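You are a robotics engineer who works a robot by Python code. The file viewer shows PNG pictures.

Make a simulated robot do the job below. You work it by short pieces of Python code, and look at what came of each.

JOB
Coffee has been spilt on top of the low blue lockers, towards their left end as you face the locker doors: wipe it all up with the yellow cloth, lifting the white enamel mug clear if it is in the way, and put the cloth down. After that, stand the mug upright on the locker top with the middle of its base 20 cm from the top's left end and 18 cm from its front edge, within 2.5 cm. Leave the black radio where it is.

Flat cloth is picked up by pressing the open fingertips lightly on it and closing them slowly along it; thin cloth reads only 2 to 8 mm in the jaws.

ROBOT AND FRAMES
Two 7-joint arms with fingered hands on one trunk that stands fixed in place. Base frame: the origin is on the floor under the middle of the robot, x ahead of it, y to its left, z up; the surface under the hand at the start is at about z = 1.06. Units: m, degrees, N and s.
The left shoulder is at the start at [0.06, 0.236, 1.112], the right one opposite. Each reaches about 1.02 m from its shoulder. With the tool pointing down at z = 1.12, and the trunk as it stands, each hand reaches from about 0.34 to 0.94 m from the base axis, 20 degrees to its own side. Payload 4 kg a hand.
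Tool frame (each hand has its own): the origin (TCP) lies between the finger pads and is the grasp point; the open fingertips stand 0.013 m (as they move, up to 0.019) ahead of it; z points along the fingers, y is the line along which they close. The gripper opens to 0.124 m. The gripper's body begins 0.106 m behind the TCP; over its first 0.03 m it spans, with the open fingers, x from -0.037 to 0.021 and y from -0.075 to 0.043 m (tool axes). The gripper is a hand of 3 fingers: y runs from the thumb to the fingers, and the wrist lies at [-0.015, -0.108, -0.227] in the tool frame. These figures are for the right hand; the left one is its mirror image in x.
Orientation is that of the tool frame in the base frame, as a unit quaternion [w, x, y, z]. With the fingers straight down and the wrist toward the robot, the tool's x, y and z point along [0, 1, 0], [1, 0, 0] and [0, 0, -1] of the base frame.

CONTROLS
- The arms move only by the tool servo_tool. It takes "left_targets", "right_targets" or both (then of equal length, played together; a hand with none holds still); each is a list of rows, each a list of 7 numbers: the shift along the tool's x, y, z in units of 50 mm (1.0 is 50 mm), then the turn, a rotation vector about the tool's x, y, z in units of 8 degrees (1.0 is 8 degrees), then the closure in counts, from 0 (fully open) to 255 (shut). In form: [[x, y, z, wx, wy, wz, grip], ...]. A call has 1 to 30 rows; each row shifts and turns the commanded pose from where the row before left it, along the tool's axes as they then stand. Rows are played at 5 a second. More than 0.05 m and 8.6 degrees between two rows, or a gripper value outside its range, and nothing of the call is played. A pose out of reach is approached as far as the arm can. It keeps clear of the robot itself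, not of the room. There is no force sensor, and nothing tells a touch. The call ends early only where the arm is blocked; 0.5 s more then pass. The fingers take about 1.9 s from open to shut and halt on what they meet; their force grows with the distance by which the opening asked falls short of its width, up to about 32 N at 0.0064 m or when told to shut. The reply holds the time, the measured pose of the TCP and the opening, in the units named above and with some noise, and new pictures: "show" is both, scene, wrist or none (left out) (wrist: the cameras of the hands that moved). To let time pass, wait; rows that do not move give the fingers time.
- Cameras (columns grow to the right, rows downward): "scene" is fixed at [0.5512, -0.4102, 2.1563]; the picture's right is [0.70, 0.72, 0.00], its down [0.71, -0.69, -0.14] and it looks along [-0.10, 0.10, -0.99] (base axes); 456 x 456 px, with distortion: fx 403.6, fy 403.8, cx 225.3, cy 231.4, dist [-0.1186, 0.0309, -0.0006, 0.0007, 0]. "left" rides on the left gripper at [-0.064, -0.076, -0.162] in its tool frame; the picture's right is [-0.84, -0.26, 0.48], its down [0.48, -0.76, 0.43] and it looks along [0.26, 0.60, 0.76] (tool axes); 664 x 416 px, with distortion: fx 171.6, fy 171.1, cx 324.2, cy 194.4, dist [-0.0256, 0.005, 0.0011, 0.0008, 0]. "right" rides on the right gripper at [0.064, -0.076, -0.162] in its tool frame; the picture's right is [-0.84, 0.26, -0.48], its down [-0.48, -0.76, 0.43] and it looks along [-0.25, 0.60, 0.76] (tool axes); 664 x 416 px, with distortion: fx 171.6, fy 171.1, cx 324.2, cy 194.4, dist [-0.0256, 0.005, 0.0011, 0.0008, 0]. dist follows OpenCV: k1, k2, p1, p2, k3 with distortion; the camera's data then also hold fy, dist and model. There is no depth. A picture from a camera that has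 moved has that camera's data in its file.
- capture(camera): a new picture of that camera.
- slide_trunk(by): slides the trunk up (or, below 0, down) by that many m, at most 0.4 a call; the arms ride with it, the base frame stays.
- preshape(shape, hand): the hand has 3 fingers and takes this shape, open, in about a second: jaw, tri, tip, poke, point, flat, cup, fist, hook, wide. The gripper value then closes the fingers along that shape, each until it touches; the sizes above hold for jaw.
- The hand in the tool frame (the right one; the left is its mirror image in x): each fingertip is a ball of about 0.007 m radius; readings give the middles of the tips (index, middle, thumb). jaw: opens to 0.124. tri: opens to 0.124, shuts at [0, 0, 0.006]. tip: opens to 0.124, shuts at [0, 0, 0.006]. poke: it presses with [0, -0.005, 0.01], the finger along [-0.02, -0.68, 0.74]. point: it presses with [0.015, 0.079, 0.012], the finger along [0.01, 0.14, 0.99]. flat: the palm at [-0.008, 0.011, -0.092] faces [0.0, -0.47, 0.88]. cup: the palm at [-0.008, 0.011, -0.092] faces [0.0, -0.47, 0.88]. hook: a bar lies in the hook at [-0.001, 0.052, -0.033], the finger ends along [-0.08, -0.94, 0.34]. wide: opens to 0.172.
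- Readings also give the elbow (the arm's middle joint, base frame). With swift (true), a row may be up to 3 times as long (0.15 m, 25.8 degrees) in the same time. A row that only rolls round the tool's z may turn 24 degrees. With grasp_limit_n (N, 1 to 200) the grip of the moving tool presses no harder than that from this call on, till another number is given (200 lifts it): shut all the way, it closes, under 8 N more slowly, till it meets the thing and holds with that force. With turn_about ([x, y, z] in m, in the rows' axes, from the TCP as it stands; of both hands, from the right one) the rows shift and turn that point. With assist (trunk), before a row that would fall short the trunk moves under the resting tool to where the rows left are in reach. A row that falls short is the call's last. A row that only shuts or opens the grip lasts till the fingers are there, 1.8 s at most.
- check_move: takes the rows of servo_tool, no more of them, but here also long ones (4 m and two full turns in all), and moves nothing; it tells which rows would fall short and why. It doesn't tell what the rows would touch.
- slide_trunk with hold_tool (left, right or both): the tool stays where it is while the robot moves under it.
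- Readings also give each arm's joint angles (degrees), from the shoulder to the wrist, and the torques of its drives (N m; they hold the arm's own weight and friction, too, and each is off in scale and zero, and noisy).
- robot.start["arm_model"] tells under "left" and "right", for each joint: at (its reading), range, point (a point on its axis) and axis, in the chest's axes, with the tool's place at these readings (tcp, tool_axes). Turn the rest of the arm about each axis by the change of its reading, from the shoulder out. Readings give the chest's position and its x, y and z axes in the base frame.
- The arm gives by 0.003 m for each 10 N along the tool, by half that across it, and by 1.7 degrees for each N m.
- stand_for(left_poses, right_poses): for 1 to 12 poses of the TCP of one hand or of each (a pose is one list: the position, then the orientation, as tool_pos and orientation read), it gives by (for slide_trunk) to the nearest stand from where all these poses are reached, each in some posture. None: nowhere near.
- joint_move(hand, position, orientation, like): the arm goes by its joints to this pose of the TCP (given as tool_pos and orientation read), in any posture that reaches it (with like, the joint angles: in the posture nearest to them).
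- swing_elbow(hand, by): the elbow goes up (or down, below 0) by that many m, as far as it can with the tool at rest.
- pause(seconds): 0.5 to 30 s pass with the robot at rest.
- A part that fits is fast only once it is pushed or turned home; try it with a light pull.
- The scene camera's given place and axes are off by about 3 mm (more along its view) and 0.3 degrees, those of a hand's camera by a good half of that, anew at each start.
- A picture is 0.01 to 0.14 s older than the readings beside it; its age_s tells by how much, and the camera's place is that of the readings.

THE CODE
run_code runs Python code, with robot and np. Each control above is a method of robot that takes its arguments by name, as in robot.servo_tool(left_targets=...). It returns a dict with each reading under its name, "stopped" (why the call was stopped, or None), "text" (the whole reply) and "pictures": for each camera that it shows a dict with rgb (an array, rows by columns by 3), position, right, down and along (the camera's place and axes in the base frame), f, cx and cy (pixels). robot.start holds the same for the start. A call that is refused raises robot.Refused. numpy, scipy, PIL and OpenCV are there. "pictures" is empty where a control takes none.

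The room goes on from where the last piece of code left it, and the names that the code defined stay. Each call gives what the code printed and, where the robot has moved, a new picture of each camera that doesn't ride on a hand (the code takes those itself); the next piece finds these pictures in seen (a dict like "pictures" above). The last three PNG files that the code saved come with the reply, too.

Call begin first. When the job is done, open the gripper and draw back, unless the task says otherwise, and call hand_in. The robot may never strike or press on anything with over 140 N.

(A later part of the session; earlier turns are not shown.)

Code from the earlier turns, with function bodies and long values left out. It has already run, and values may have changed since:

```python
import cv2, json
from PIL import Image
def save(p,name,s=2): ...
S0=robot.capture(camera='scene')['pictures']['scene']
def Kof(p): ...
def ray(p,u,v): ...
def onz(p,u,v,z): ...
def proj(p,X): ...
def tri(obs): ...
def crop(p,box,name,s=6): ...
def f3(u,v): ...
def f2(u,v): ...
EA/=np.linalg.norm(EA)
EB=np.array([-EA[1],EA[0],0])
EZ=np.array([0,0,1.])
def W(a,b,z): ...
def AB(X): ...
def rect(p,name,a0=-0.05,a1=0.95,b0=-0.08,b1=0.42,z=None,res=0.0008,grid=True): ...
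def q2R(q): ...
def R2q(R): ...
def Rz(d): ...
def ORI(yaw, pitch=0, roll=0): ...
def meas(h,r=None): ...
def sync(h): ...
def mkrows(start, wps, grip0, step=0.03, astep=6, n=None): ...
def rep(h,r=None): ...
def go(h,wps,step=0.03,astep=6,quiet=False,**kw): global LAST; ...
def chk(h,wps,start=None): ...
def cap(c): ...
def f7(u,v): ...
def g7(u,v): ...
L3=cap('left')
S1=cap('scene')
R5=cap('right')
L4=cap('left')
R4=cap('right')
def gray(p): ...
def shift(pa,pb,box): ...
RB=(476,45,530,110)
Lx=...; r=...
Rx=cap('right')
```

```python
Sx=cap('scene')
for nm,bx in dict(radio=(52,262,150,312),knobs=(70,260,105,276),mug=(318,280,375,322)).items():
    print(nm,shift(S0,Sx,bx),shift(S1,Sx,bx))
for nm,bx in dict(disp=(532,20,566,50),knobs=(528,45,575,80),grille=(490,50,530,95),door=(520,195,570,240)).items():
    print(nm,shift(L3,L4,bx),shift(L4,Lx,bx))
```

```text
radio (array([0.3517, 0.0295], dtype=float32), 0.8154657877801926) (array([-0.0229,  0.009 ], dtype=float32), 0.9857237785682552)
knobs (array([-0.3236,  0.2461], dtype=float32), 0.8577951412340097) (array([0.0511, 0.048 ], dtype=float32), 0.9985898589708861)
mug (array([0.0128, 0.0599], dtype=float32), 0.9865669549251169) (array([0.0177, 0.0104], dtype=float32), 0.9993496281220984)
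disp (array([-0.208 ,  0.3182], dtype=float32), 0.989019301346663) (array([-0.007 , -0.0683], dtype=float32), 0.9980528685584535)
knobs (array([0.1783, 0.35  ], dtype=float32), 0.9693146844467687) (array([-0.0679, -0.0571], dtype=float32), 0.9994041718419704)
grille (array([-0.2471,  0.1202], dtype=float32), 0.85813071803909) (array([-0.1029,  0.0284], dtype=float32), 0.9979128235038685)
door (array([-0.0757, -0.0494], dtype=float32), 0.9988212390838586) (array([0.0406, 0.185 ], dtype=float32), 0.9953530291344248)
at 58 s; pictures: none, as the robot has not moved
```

```python
for i in range(2,9):
    r=go('right',[(W(0.465-0.006*i,0.195,1.080),None,255,3)])
    Lx=cap('left'); s,cc=shift(L4,Lx,(528,20,575,80)); print('  radio shift px',s,cc, shift(L4,Lx,(490,50,530,95)))
    if np.linalg.norm(s)>0.7: break
Rx=cap('right');crop(Lx,(370,90,540,210),'c1.png',6);crop(Rx,(180,130,460,380),'c3.png',4)
```

```text
right t 58.9 AB [0.4546 0.1933 1.0776] err mm [ 1.6 -1.7 -2.4] rot err [ 0.1 -0.1  0.6] gap 0.0021 stopped None
   q [21.7, 10.7, 9.8, 128.2, -93.0, 36.5, 106.6] tau [-6.45, -14.18, 6.5, -5.69, -0.48, -0.8, 0.19] elbowAB [ 0.6864 -0.0794  1.5616]
  radio shift px [-0.2749  0.0205] 0.9969716407018459 (array([-0.7429,  0.149 ], dtype=float32), 0.9954964796807186)
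right t 59.8 AB [0.447  0.1932 1.0781] err mm [-0.  -1.8 -1.9] rot err [ 0.  -0.1  0.6] gap 0.0021 stopped None
   q [21.2, 11.2, 10.1, 127.8, -92.6, 37.1, 106.7] tau [-6.47, -14.26, 6.3, -5.8, -0.27, -0.72, 0.1] elbowAB [ 0.6846 -0.0753  1.5589]
  radio shift px [-0.3638  0.097 ] 0.9977875877170382 (array([-0.7941,  0.2754], dtype=float32), 0.9860098306664492)
right t 60.9 AB [0.4418 0.1947 1.0782] err mm [ 0.8 -0.3 -1.8] rot err [ 0.1 -0.2  0.3] gap 0.0021 stopped None
   q [20.8, 11.8, 10.4, 127.2, -92.3, 37.6, 106.7] tau [-6.03, -14.18, 5.88, -5.66, -0.28, -0.75, 0.09] elbowAB [ 0.6816 -0.0731  1.5595]
  radio shift px [-0.2079  0.0188] 0.9976602566053201 (array([-0.2159,  0.1876], dtype=float32), 0.9853314310088327)
right t 61.9 AB [0.4369 0.1947 1.0775] err mm [ 1.9 -0.3 -2.5] rot err [-0.  -0.3  0.3] gap 0.0021 stopped None
   q [20.3, 12.5, 10.6, 126.7, -92.1, 38.2, 106.9] tau [-6.77, -15.03, 6.61, -5.67, -0.27, -0.76, 0.09] elbowAB [ 0.6809 -0.0698  1.5576]
  radio shift px [ 0.3335 -0.1818] 0.980290971789215 (array([1.6826, 0.0358], dtype=float32), 0.9830965822368993)
right t 62.9 AB [0.4296 0.1951 1.078 ] err mm [ 0.6  0.1 -2. ] rot err [-0.  -0.3  0.3] gap 0.0021 stopped None
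   q [19.8, 13.0, 10.9, 126.2, -91.6, 38.8, 106.9] tau [-6.71, -14.64, 6.41, -5.67, -0.33, -0.71, 0.16] elbowAB [ 0.6752 -0.0688  1.5569]
  radio shift px [ 0.7307 -0.2614] 0.9749808440771522 (array([ 3.463 , -0.1373], dtype=float32), 0.9748739116248516)
at 63 s; pictures: scene, c1.png, c3.png
```

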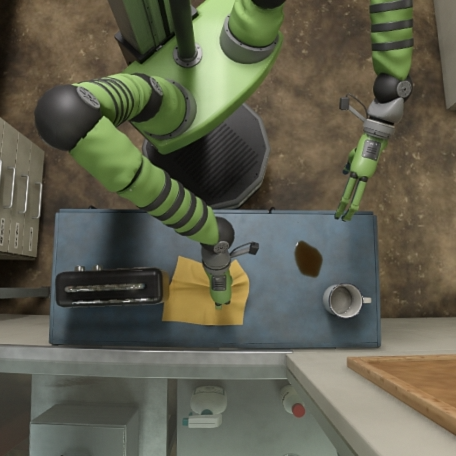

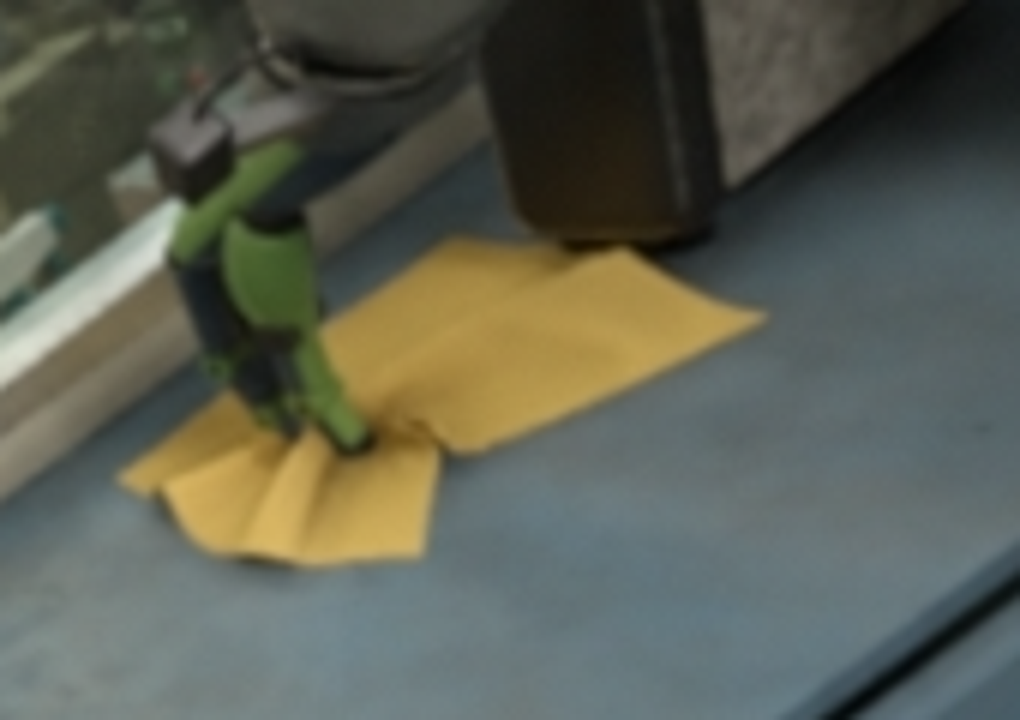

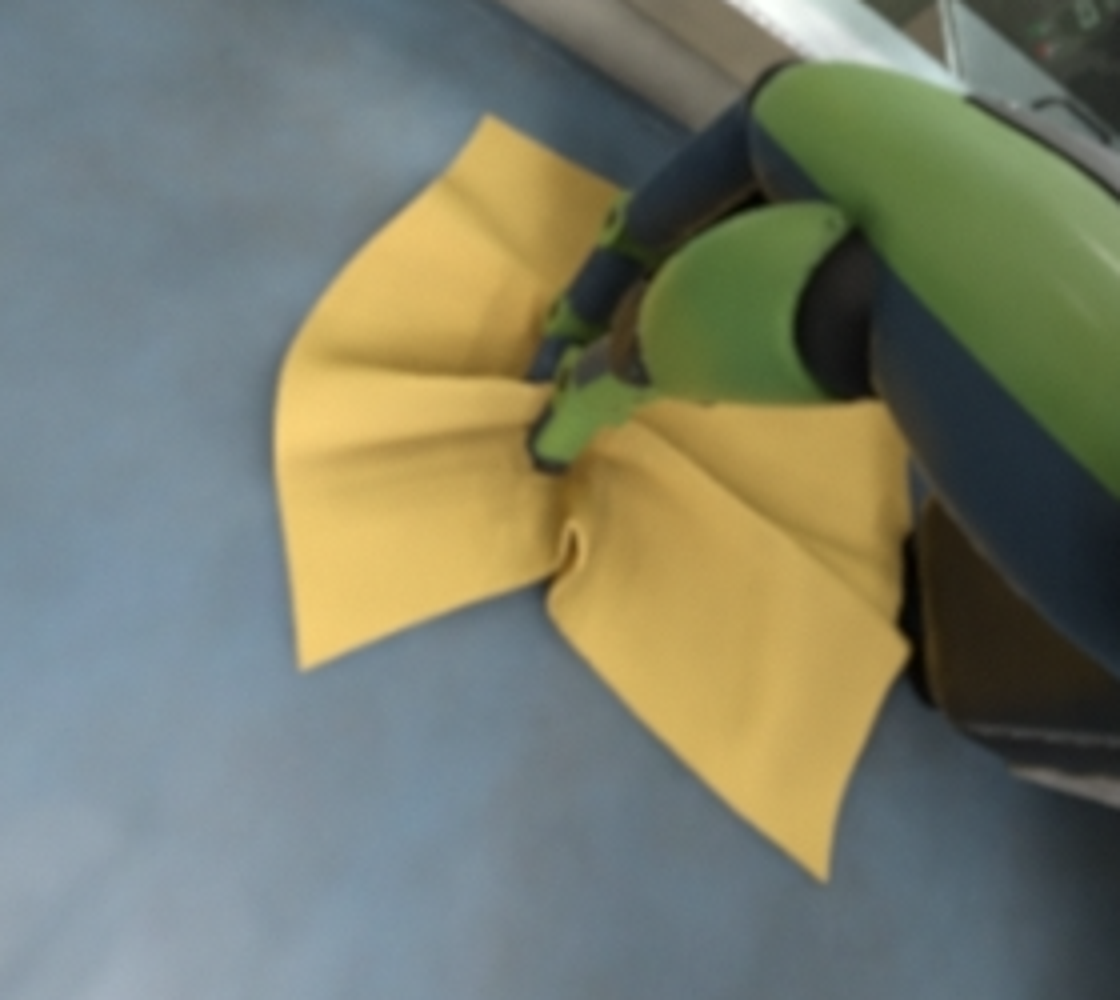

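```python
Sx=cap('scene')
a=rect(S0,None,a0=0.35,a1=0.95,b0=0.08,b1=0.37,res=0.0005);b=rect(Sx,None,a0=0.35,a1=0.95,b0=0.08,b1=0.37,res=0.0005)
im=np.vstack([a,b]).copy()
for aa in (0.578,0.598,0.895): cv2.line(im,(int((aa-.35)/.0005),0),(int((aa-.35)/.0005),im.shape[0]),(255,0,0),1)
for bb in (0.166,0.261):
    for k in (0,1): y=int((0.37-bb)/.0005)+k*a.shape[0]; cv2.line(im,(0,y),(im.shape[1],y),(255,0,0),1)
Image.fromarray(im).save('cmp.png')
crop(Lx,(430,100,510,150),'c1.png',12);crop(Rx,(370,220,450,330),'c3.png',9)
```

```text
at 63 s; pictures: cmp.png, c1.png, c3.png
```

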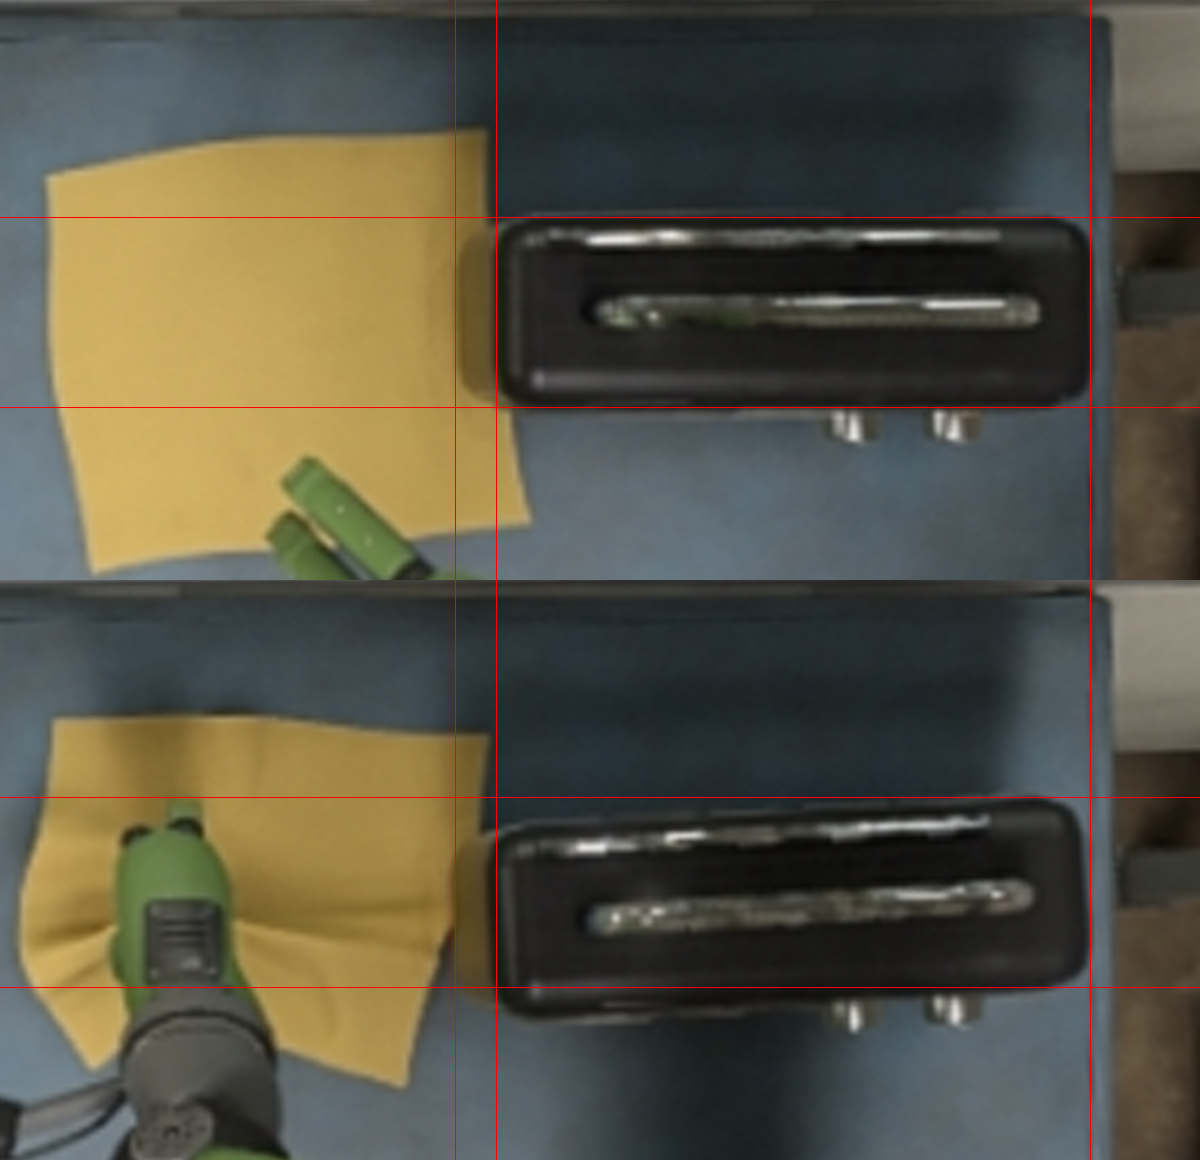

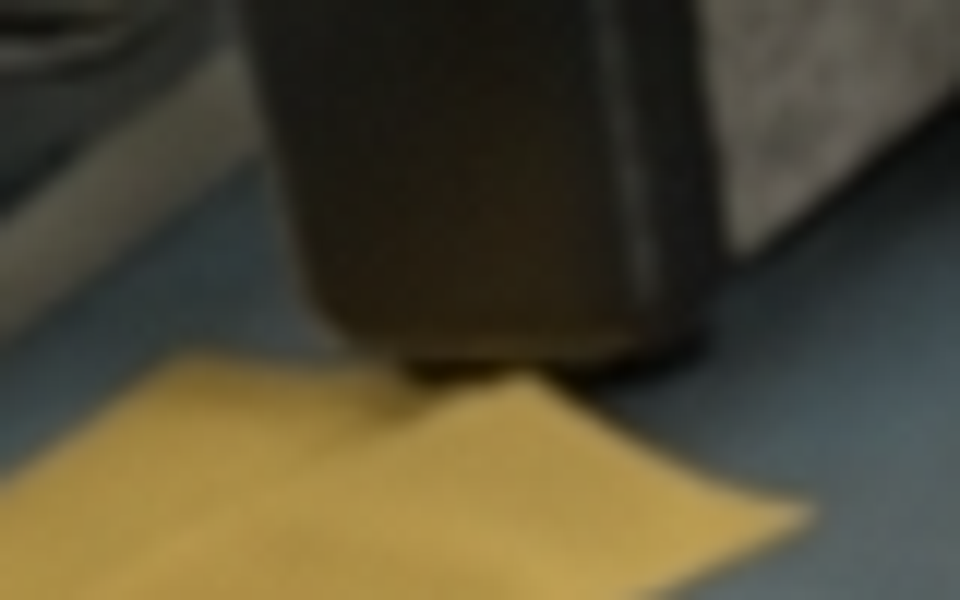

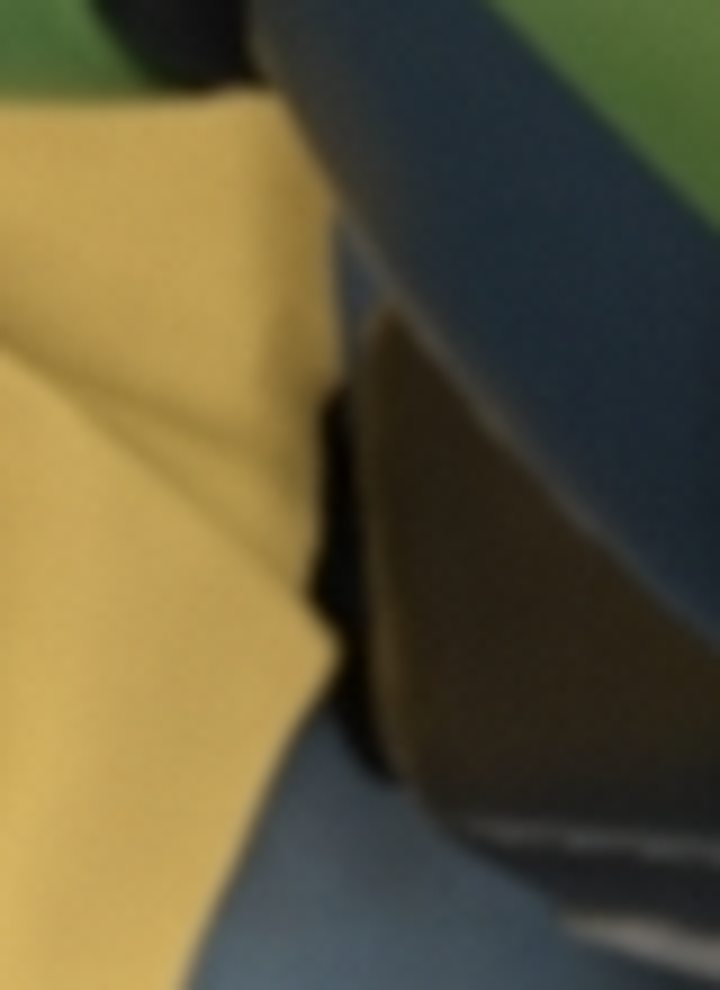

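```python
def cmpradio(S,name='cmp.png'):
    a=rect(S0,None,a0=0.30,a1=0.95,b0=0.08,b1=0.39,res=0.0006);b=rect(S,None,a0=0.30,a1=0.95,b0=0.08,b1=0.39,res=0.0006)
    im=np.vstack([a,b]).copy()
    for aa in (0.578,0.598,0.895): cv2.line(im,(int((aa-.30)/.0006),0),(int((aa-.30)/.0006),im.shape[0]),(255,0,0),1)
    for bb in (0.166,0.261):
        for k in (0,1): y=int((0.39-bb)/.0006)+k*a.shape[0]; cv2.line(im,(0,y),(im.shape[1],y),(255,0,0),1)
    Image.fromarray(im).save(name)
go('right',[(W(0.437,0.23,1.088),None,255,4),(W(0.44,0.265,1.095),None,255,4)])
for i in range(1,4):
    r=go('right',[(W(0.44-0.005*i,0.265+0.002*i,1.095),None,255,3)])
    Lx=cap('left'); print('  radio shift px',shift(L4,Lx,(528,20,575,80)), shift(L4,Lx,(490,50,530,95)))
Rx=cap('right');crop(Lx,(370,90,540,210),'c1.png',6);crop(Rx,(180,130,460,380),'c3.png',4);cmpradio(cap('scene'))
```

```text
right t 65.0 AB [0.4403 0.2649 1.0933] err mm [ 0.3 -0.1 -1.7] rot err [ 0.2 -0.2  0.3] gap 0.0021 stopped None
   q [23.0, 15.9, 9.2, 115.2, -84.0, 35.5, 92.9] tau [-6.15, -16.91, 5.84, -6.8, -0.49, -0.89, 0.14] elbowAB [ 0.6712 -0.0477  1.5465]
right t 66.8 AB [0.4357 0.266  1.0935] err mm [ 0.7 -1.  -1.5] rot err [ 0.1 -0.2  0.2] gap 0.0021 stopped None
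   q [22.7, 16.3, 9.3, 114.7, -83.9, 35.9, 92.9] tau [-4.9, -17.79, 4.34, -5.53, -0.43, -0.14, -0.01] elbowAB [ 0.6695 -0.046   1.5434]
  radio shift px (array([0.0171, 0.0804], dtype=float32), 0.9837593471450558) (array([0.3825, 1.5741], dtype=float32), 0.9539772211955242)
right t 68.4 AB [0.4314 0.2693 1.0936] err mm [ 1.4  0.3 -1.4] rot err [ 0.1 -0.2  0.3] gap 0.0021 stopped None
   q [22.3, 17.0, 9.4, 113.9, -83.6, 36.3, 92.8] tau [-5.52, -17.15, 4.75, -6.02, -0.31, -0.04, -0.05] elbowAB [ 0.6683 -0.0419  1.5409]
  radio shift px (array([0.0357, 0.0954], dtype=float32), 0.9825922588226546) (array([-2.3403,  3.5544], dtype=float32), 0.9255974640508153)
right t 69.3 AB [0.4254 0.2705 1.0919] err mm [ 0.4 -0.5 -3.1] rot err [ 0.2 -0.2  0.3] gap 0.0021 stopped None
   q [22.0, 17.6, 9.5, 113.2, -83.4, 36.7, 92.8] tau [-5.79, -17.56, 4.86, -5.77, -0.42, -0.02, -0.02] elbowAB [ 0.6636 -0.0414  1.5376]
  radio shift px (array([0.0393, 0.0423], dtype=float32), 0.9834088487437423) (array([-5.2193,  5.75  ], dtype=float32), 0.9245320381356034)
at 69 s; pictures: scene, c1.png, c3.png, cmp.png
```

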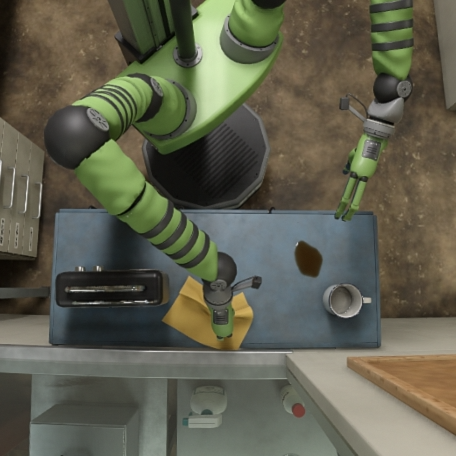

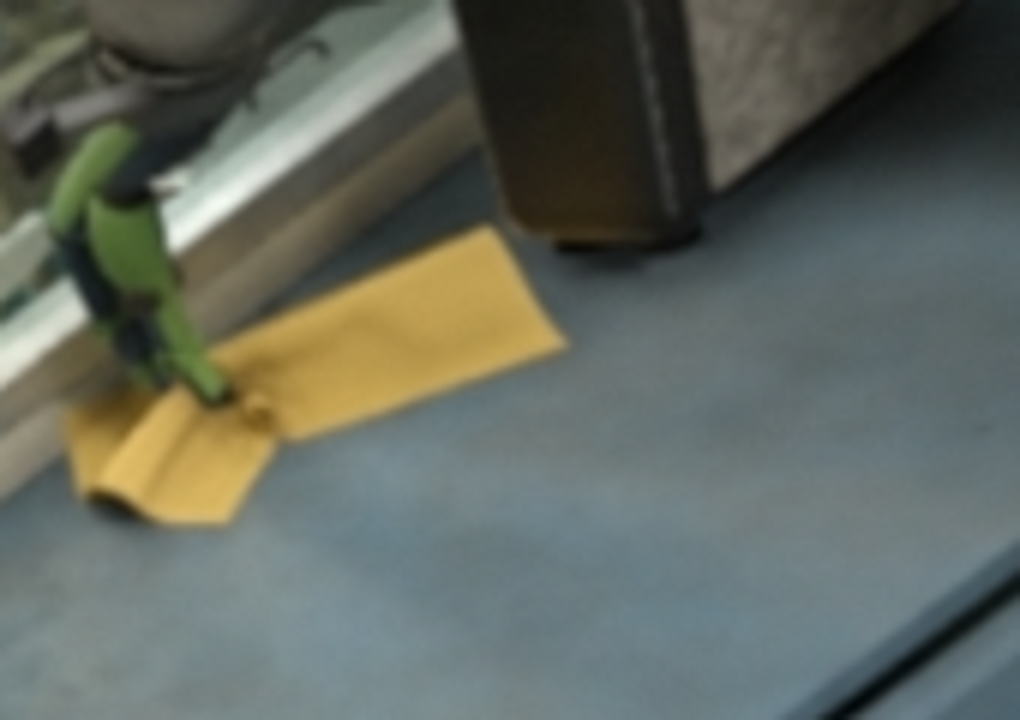

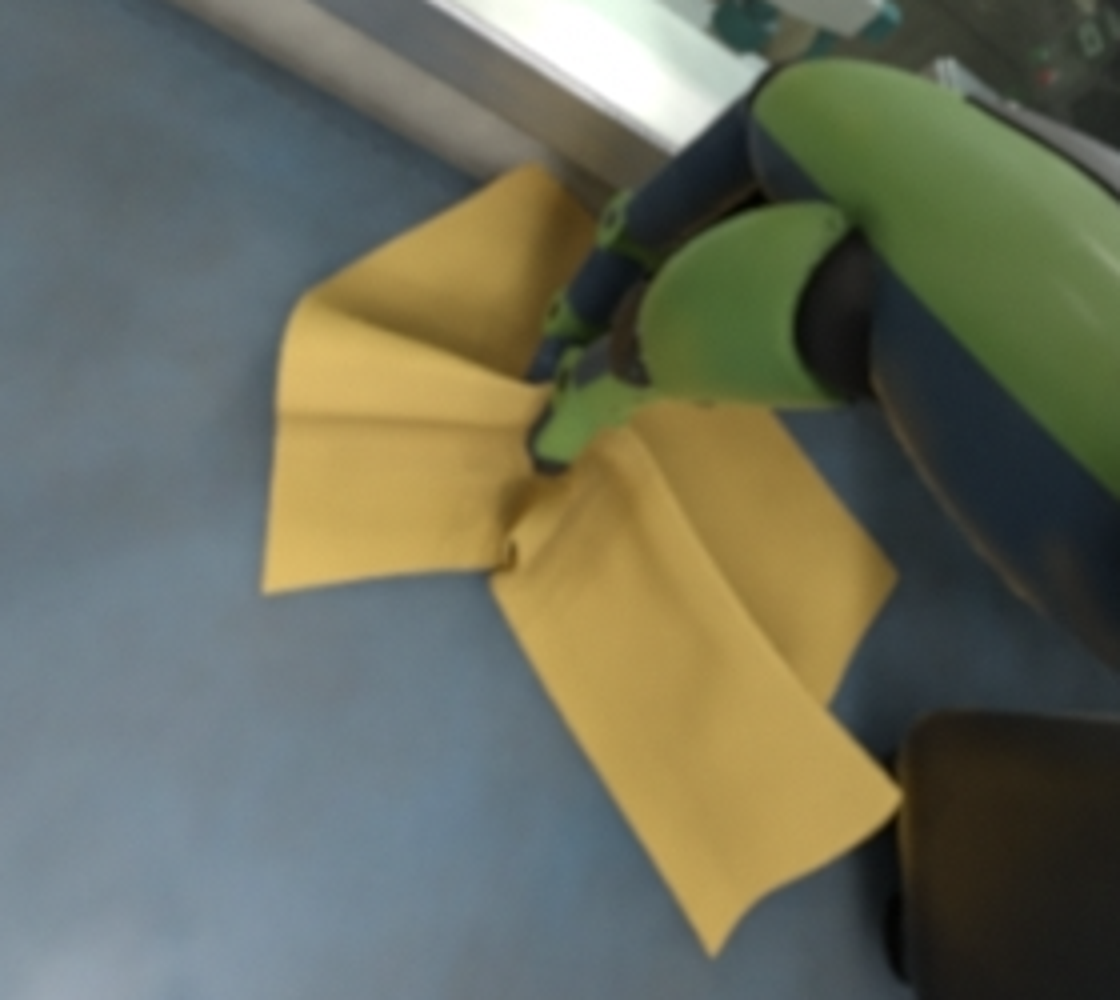

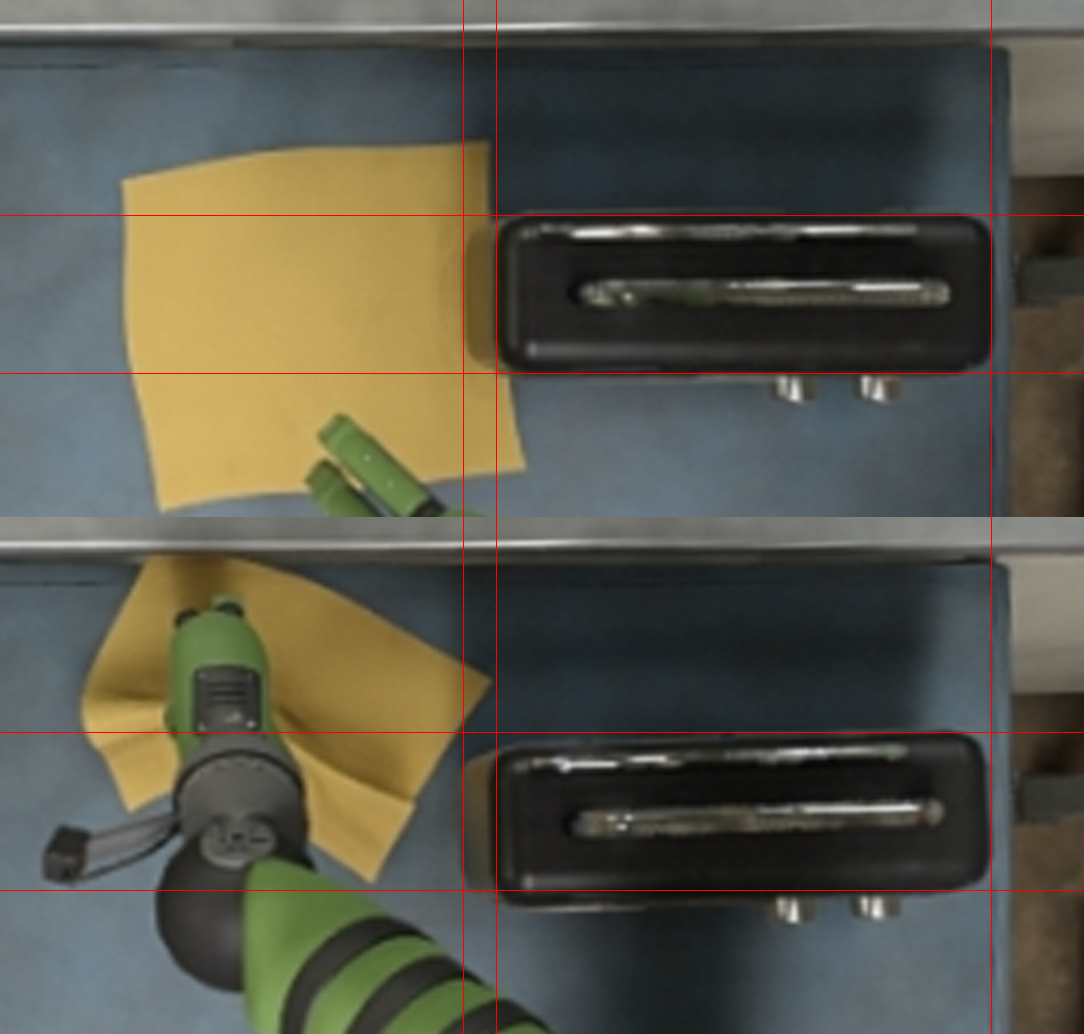

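```python
go('right',[(W(0.42,0.20,1.095),None,255,4),(W(0.42,0.15,1.09),None,255,4)])
def planeview(p,O,ex,ey,x0,x1,y0,y1,res,name,gs=0.02):
    A=np.arange(x0,x1,res);B=np.arange(y1,y0,-res);AA,BB=np.meshgrid(A,B)
    X=O+AA.reshape(-1,1)*ex+BB.reshape(-1,1)*ey
    uv=proj(p,X).astype(np.float32)
    im=cv2.remap(np.array(p['rgb']).astype(np.uint8),uv[:,0].reshape(AA.shape),uv[:,1].reshape(AA.shape),cv2.INTER_CUBIC)
    for a in np.arange(np.ceil(x0/gs)*gs,x1,gs):
        for b in np.arange(np.ceil(y0/gs)*gs,y1,gs):
            cv2.drawMarker(im,(int(round((a-x0)/res)),int(round((y1-b)/res))),(255,0,0),cv2.MARKER_CROSS,7,1)
        cv2.putText(im,'%.2f'%a,(int((a-x0)/res)-15,12),0,0.4,(255,255,0),1)
    for b in np.arange(np.ceil(y0/gs)*gs,y1,gs): cv2.putText(im,'%.2f'%b,(0,int((y1-b)/res)+4),0,0.4,(255,255,0),1)
    Image.fromarray(im).save(name)
planeview(L3,W(0.4656,0.1946,1.203),EB,EZ,-0.14,0.14,-0.04,0.2,0.0003,'c1.png')
planeview(L3,W(0,0,1.135),EA,EB,0.02,0.22,0.14,0.32,0.0003,'c2.png')
planeview(S0,W(0,0,1.135),EA,EB,0.02,0.22,0.14,0.32,0.0003,'c3.png')
```

```text
right t 71.4 AB [0.4173 0.1503 1.0891] err mm [-2.7  0.3 -0.9] rot err [-0.1 -0.1  0.2] gap 0.0021 stopped None
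   q [15.5, 9.9, 11.9, 131.3, -90.1, 42.0, 110.6] tau [-4.09, -13.07, 4.29, -5.43, -0.33, 0.17, -0.1] elbowAB [ 0.6809 -0.089   1.5659]
at 71 s; pictures: scene, c1.png, c2.png, c3.png
```

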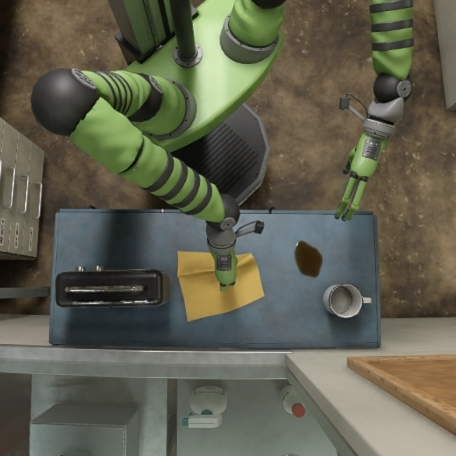

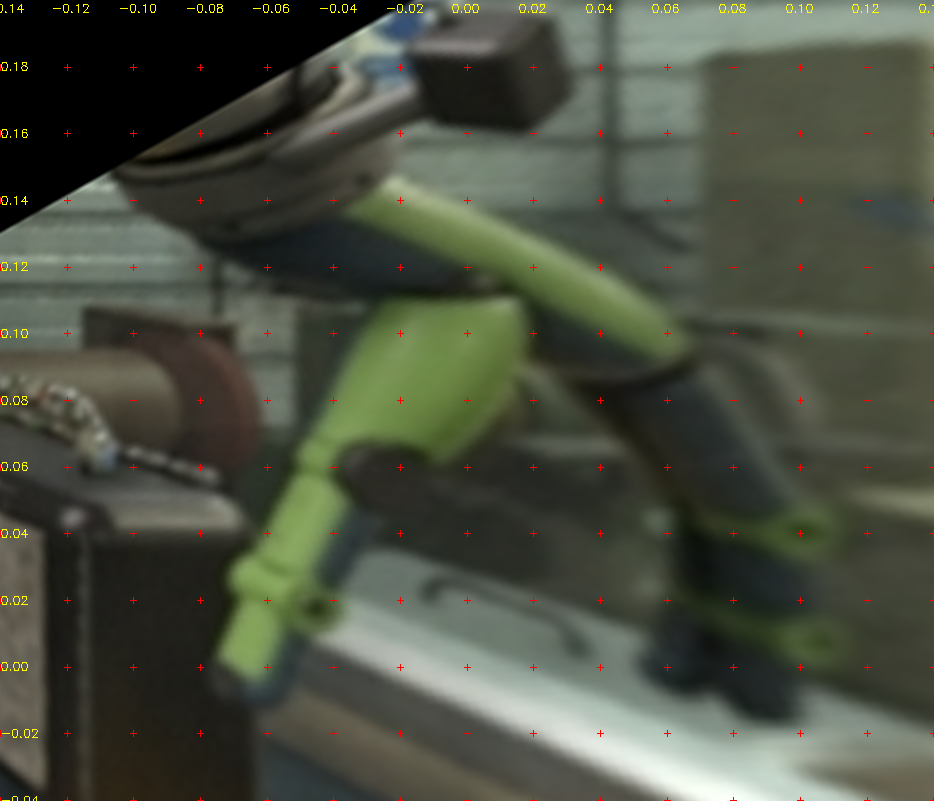

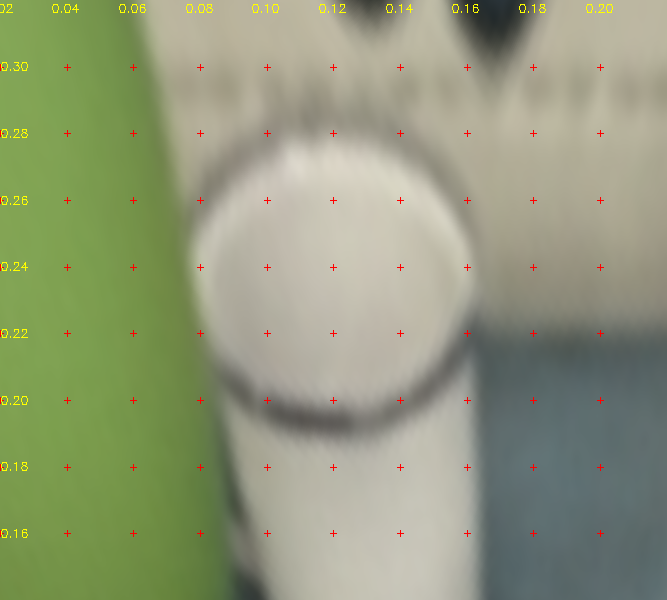

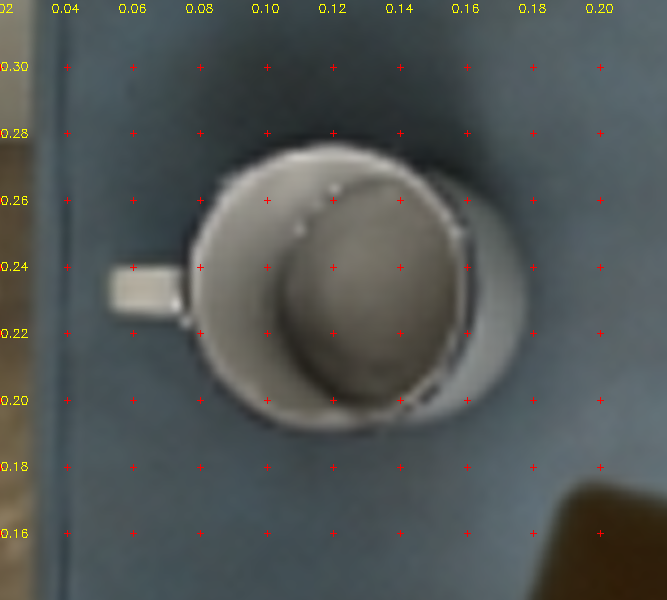

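```python
MUG=np.array([0.119,0.234])
for yaw,pit in ((-40,0),(-40,5),(-40,10),(-33,5),(-40,15)):
    print(yaw,pit); chk('left',[(W(0.119,0.15,1.22),ORI(yaw,pit),None),(W(*MUG,1.19),None,None),(W(*MUG,1.112),None,None)])
```

```text
-40 0
left hand would fall short: row 3 (row 3: the arm is stretched; short by 0.009 m and 0.0 degrees; another posture of the arm reaches the last pose; with assist the robot looks for a place from which the rows are in reach)
left fingertips at the last pose, as now bent (base frame): [[0.837, -0.27, 1.108], [0.848, -0.257, 1.108], [0.737, -0.175, 1.111]]
-40 5
every row is in reach
left fingertips at the last pose, as now bent (base frame): [[0.837, -0.27, 1.114], [0.848, -0.257, 1.114], [0.737, -0.176, 1.105]]
-40 10
every row is in reach
left fingertips at the last pose, as now bent (base frame): [[0.837, -0.27, 1.12], [0.848, -0.257, 1.12], [0.738, -0.176, 1.099]]
-33 5
every row is in reach
left fingertips at the last pose, as now bent (base frame): [[0.843, -0.264, 1.114], [0.853, -0.25, 1.114], [0.732, -0.182, 1.105]]
-40 15
every row is in reach
left fingertips at the last pose, as now bent (base frame): [[0.837, -0.269, 1.126], [0.847, -0.256, 1.126], [0.739, -0.177, 1.093]]
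at 71 s; pictures: scene
```

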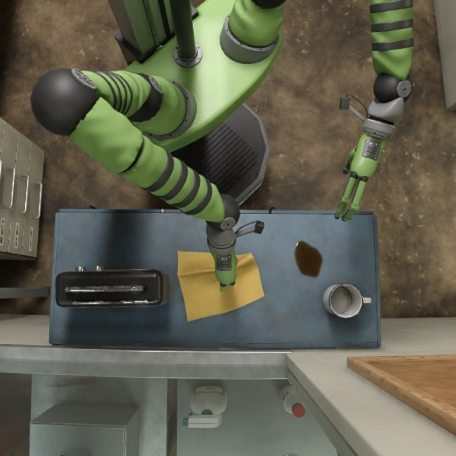

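```python
RM=ORI(-38,8)
go('left',[(W(0.125,0.12,1.22),RM,0),(W(*MUG,1.18),None,0),(None,None,0,2)])
L5=cap('left');R5=cap('right');save(L5,'l.png');save(R5,'r.png')
planeview(L5,W(0,0,1.136),EA,EB,0.02,0.22,0.14,0.32,0.0003,'c2.png')
```

```text
left t 74.9 AB [0.1202 0.237  1.179 ] err mm [ 1.2  3.  -1. ] rot err [ 0.3 -0.2 -0.1] gap 0.1241 stopped None
   q [-47.7, 72.5, -49.2, 42.7, -132.2, -42.9, 151.8] tau [-10.49, -29.88, -3.41, -9.65, 0.43, 0.53, 0.01] elbowAB [ 0.2654 -0.2485  1.3922]
at 75 s; pictures: scene, l.png, r.png, c2.png
```

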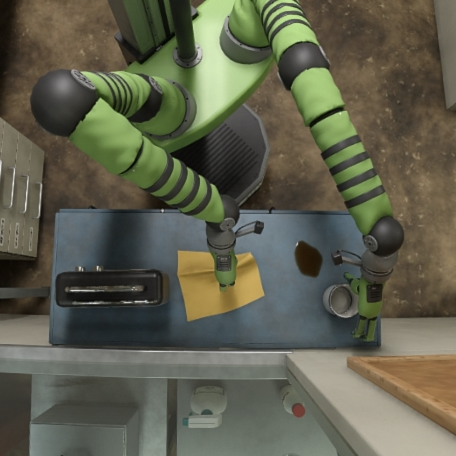

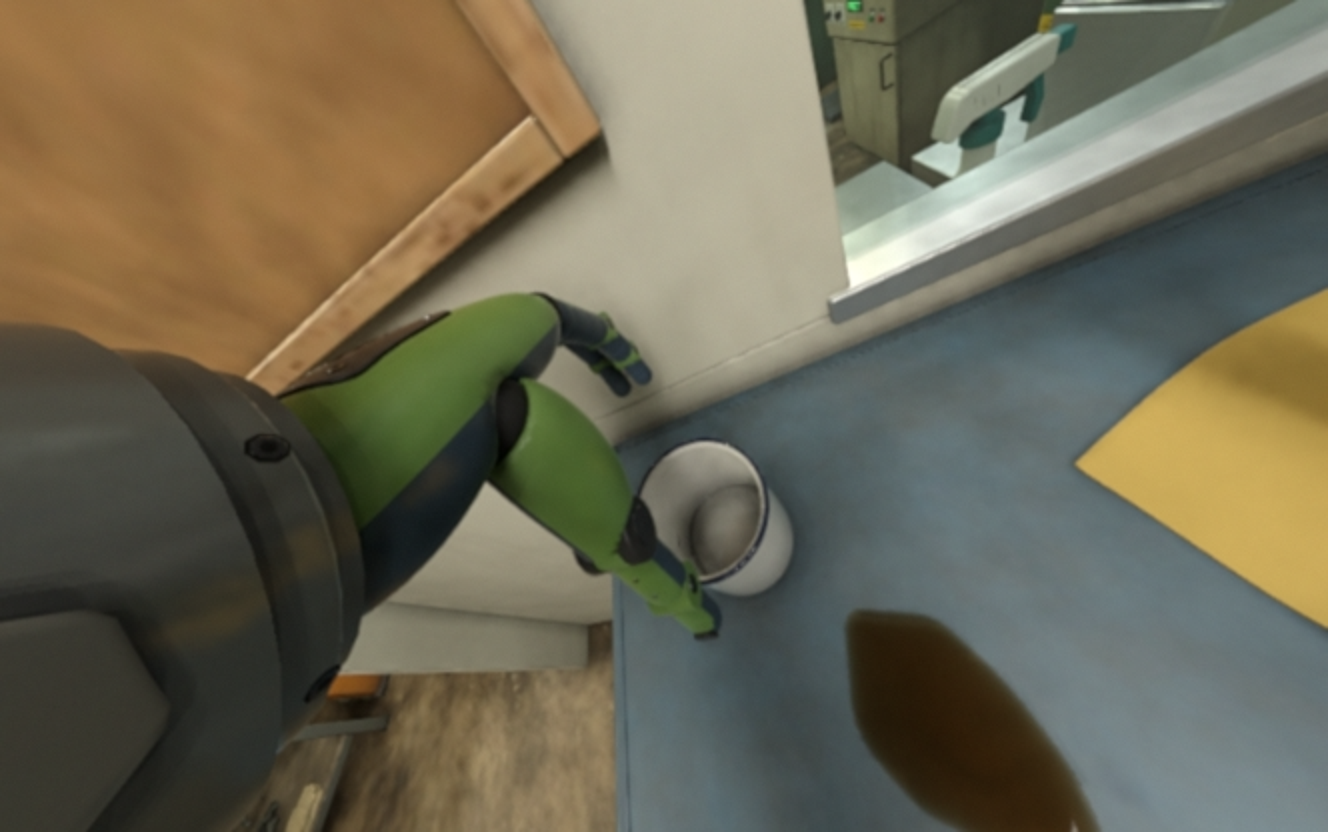

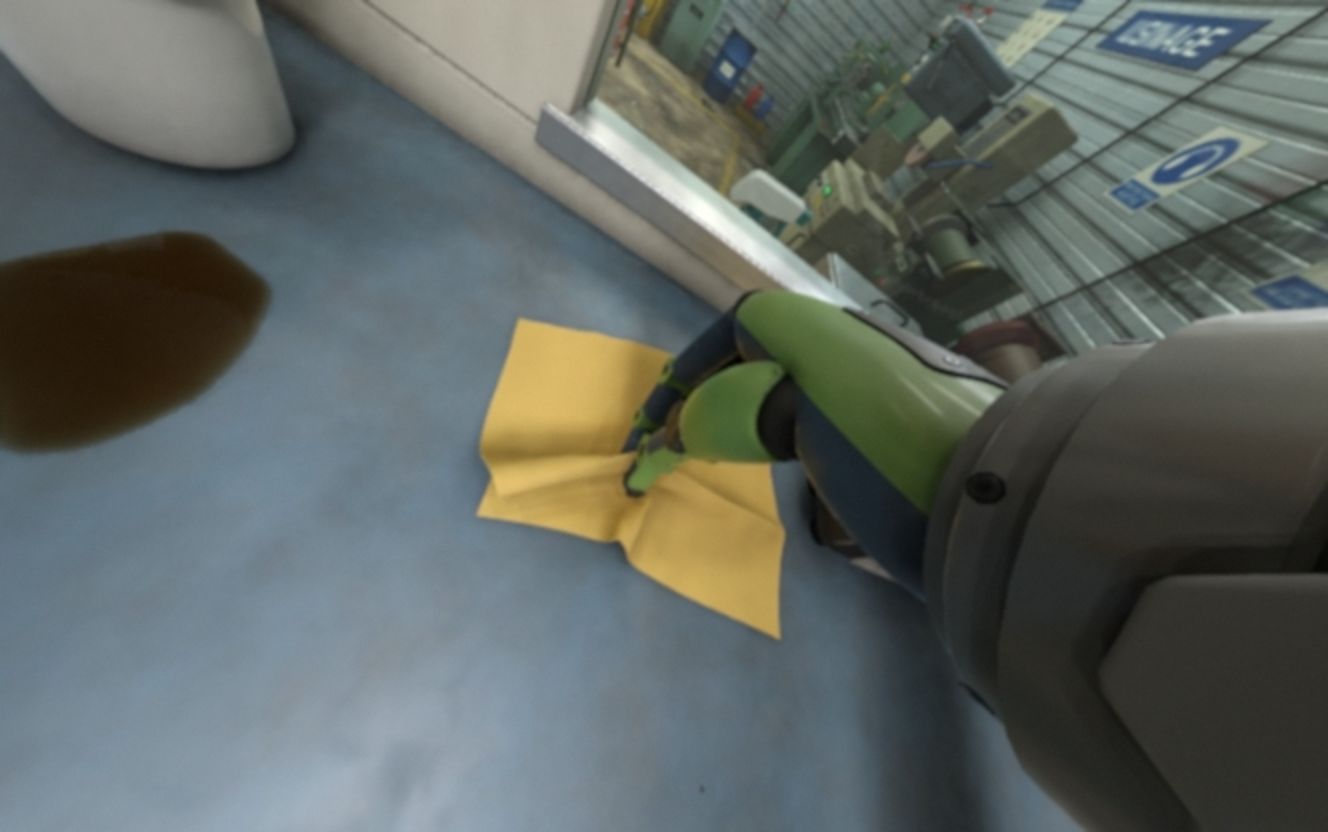

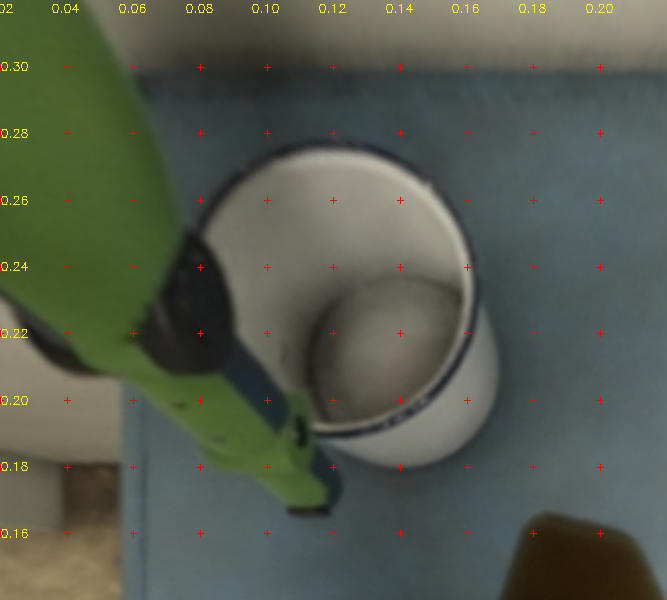

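```python
go('left',[(W(0.1185,0.228,1.15),None,0),(W(0.1185,0.228,1.117),None,0),(None,None,0,2)],step=0.012)
L6=cap('left');crop(L6,(240,110,440,350),'c1.png',4)
r=go('left',[(None,None,60,4),(None,None,120,6),(None,None,255,2),(None,None,255,3)],grasp_limit_n=16); print(r['left_fingertips'])
L7=cap('left');crop(L7,(240,110,440,350),'c2.png',4)
S=cap('scene');crop(S,(300,230,420,350),'c3.png',7)
```

```text
left t 76.6 AB [0.1194 0.2296 1.1179] err mm [0.9 1.6 0.9] rot err [ 0.4 -0.  -0.1] gap 0.1241 stopped None
   q [-47.8, 72.1, -43.7, 52.4, -130.4, -33.9, 144.7] tau [-10.67, -30.24, -3.17, -9.55, 0.52, 0.64, -0.04] elbowAB [ 0.2681 -0.2491  1.3946]
left t 81.0 AB [0.1187 0.2299 1.1178] err mm [0.2 1.9 0.8] rot err [ 0.1 -0.  -0.1] gap 0.0924 stopped None
   q [-47.9, 72.0, -43.7, 52.5, -130.4, -33.7, 144.5] tau [-10.13, -28.55, -3.16, -9.08, 0.38, 0.32, -0.04] elbowAB [ 0.2694 -0.2524  1.3934]
[[-0.0082, 0.0531, 0.0051], [0.0094, 0.0514, 0.005], [-0.0001, -0.048, 0.008]]
at 81 s; pictures: scene, c1.png, c2.png, c3.png
```

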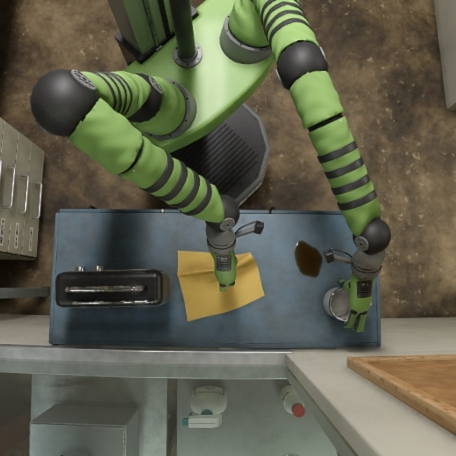

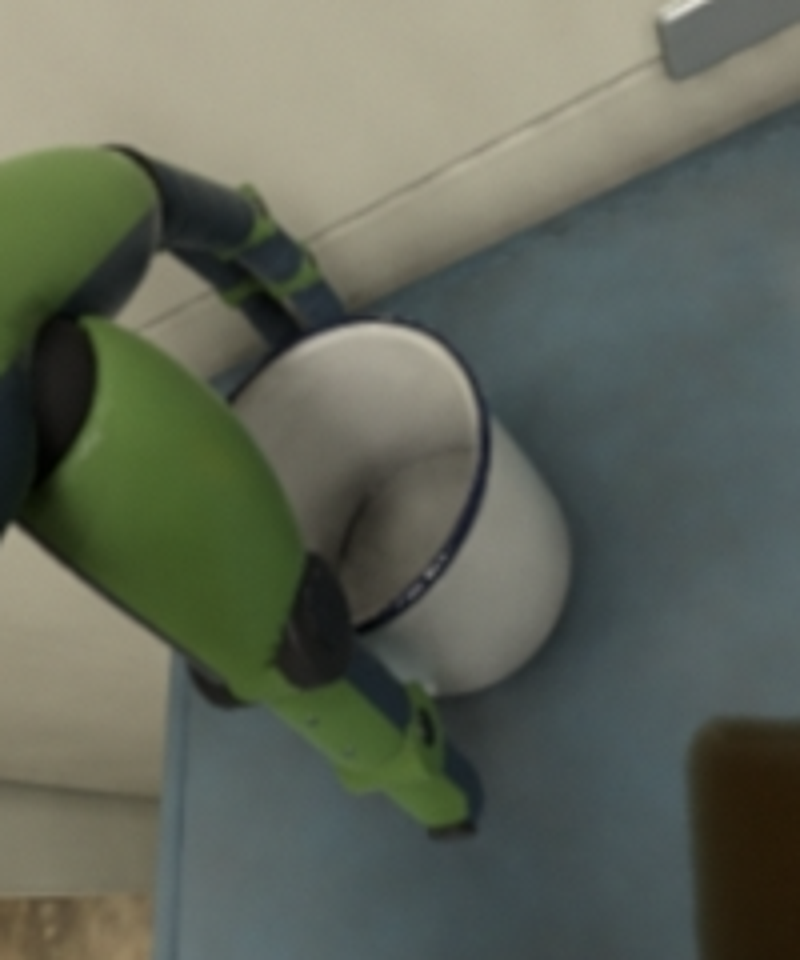

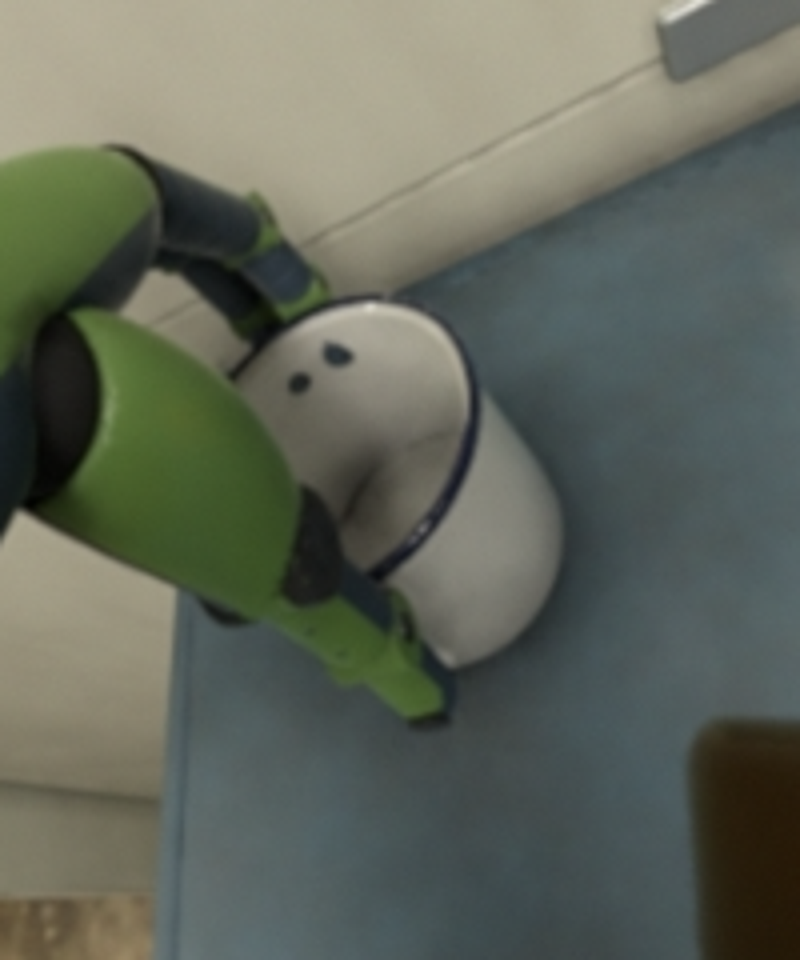

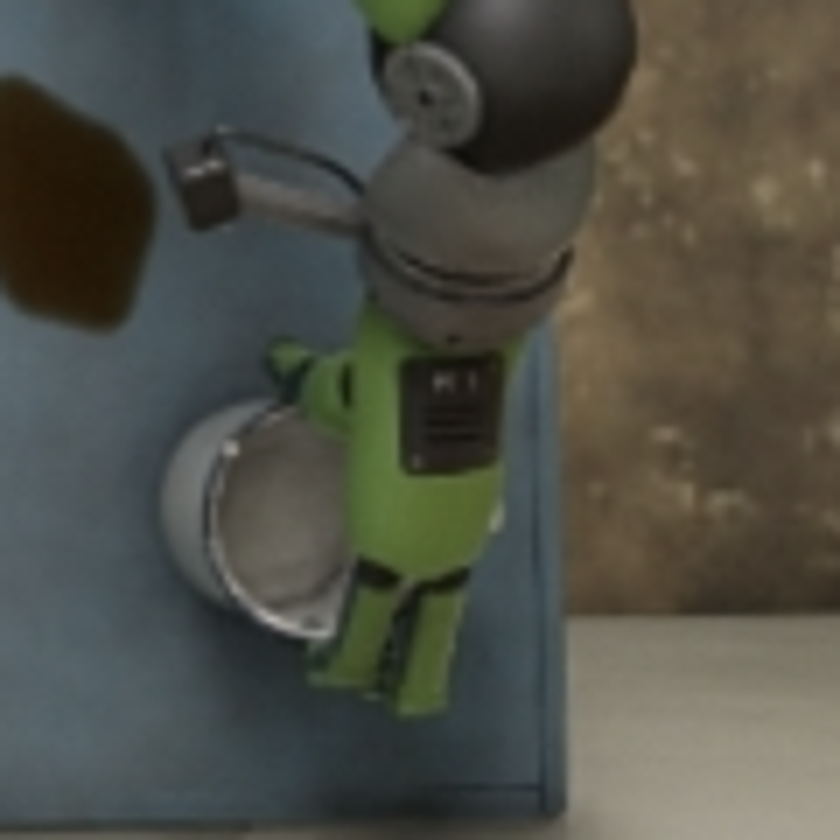

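```python
r=go('left',[(W(0.1185,0.228,1.132),None,255,4),(None,None,255,3)]); print(r['left_fingertips'])
L8=cap('left');crop(L8,(240,110,440,350),'c1.png',4)
LAST=robot.pause(seconds=3); rep('left'); print(LAST['left_fingertips'])
L9=cap('left');crop(L9,(240,110,440,350),'c2.png',4)
R9=cap('right');save(R9,'r.png')
```

```text
left t 82.5 AB [0.1172 0.2303 1.1328] err mm [-1.3  2.3  0.8] rot err [ 0.4 -0.  -0.1] gap 0.092 stopped None
   q [-48.2, 71.9, -45.0, 50.9, -130.8, -35.8, 146.1] tau [-11.16, -31.17, -3.57, -10.19, 0.54, 0.66, 0.04] elbowAB [ 0.2715 -0.2503  1.4007]
[[-0.0082, 0.0531, 0.0051], [0.0094, 0.0514, 0.005], [-0.0001, -0.0489, 0.0085]]
left t 85.5 AB [0.1172 0.2303 1.1329] err mm [-1.3  2.3  0.9] rot err [ 0.4 -0.  -0.1] gap 0.0921 stopped None
   q [-48.2, 71.9, -45.0, 50.9, -130.8, -35.8, 146.1] tau [-10.77, -30.61, -3.54, -10.33, 0.56, 0.76, 0.0] elbowAB [ 0.2715 -0.2503  1.4007]
[[-0.0082, 0.0531, 0.0051], [0.0094, 0.0514, 0.005], [-0.0002, -0.048, 0.0086]]
at 86 s; pictures: scene, c1.png, c2.png, r.png
```

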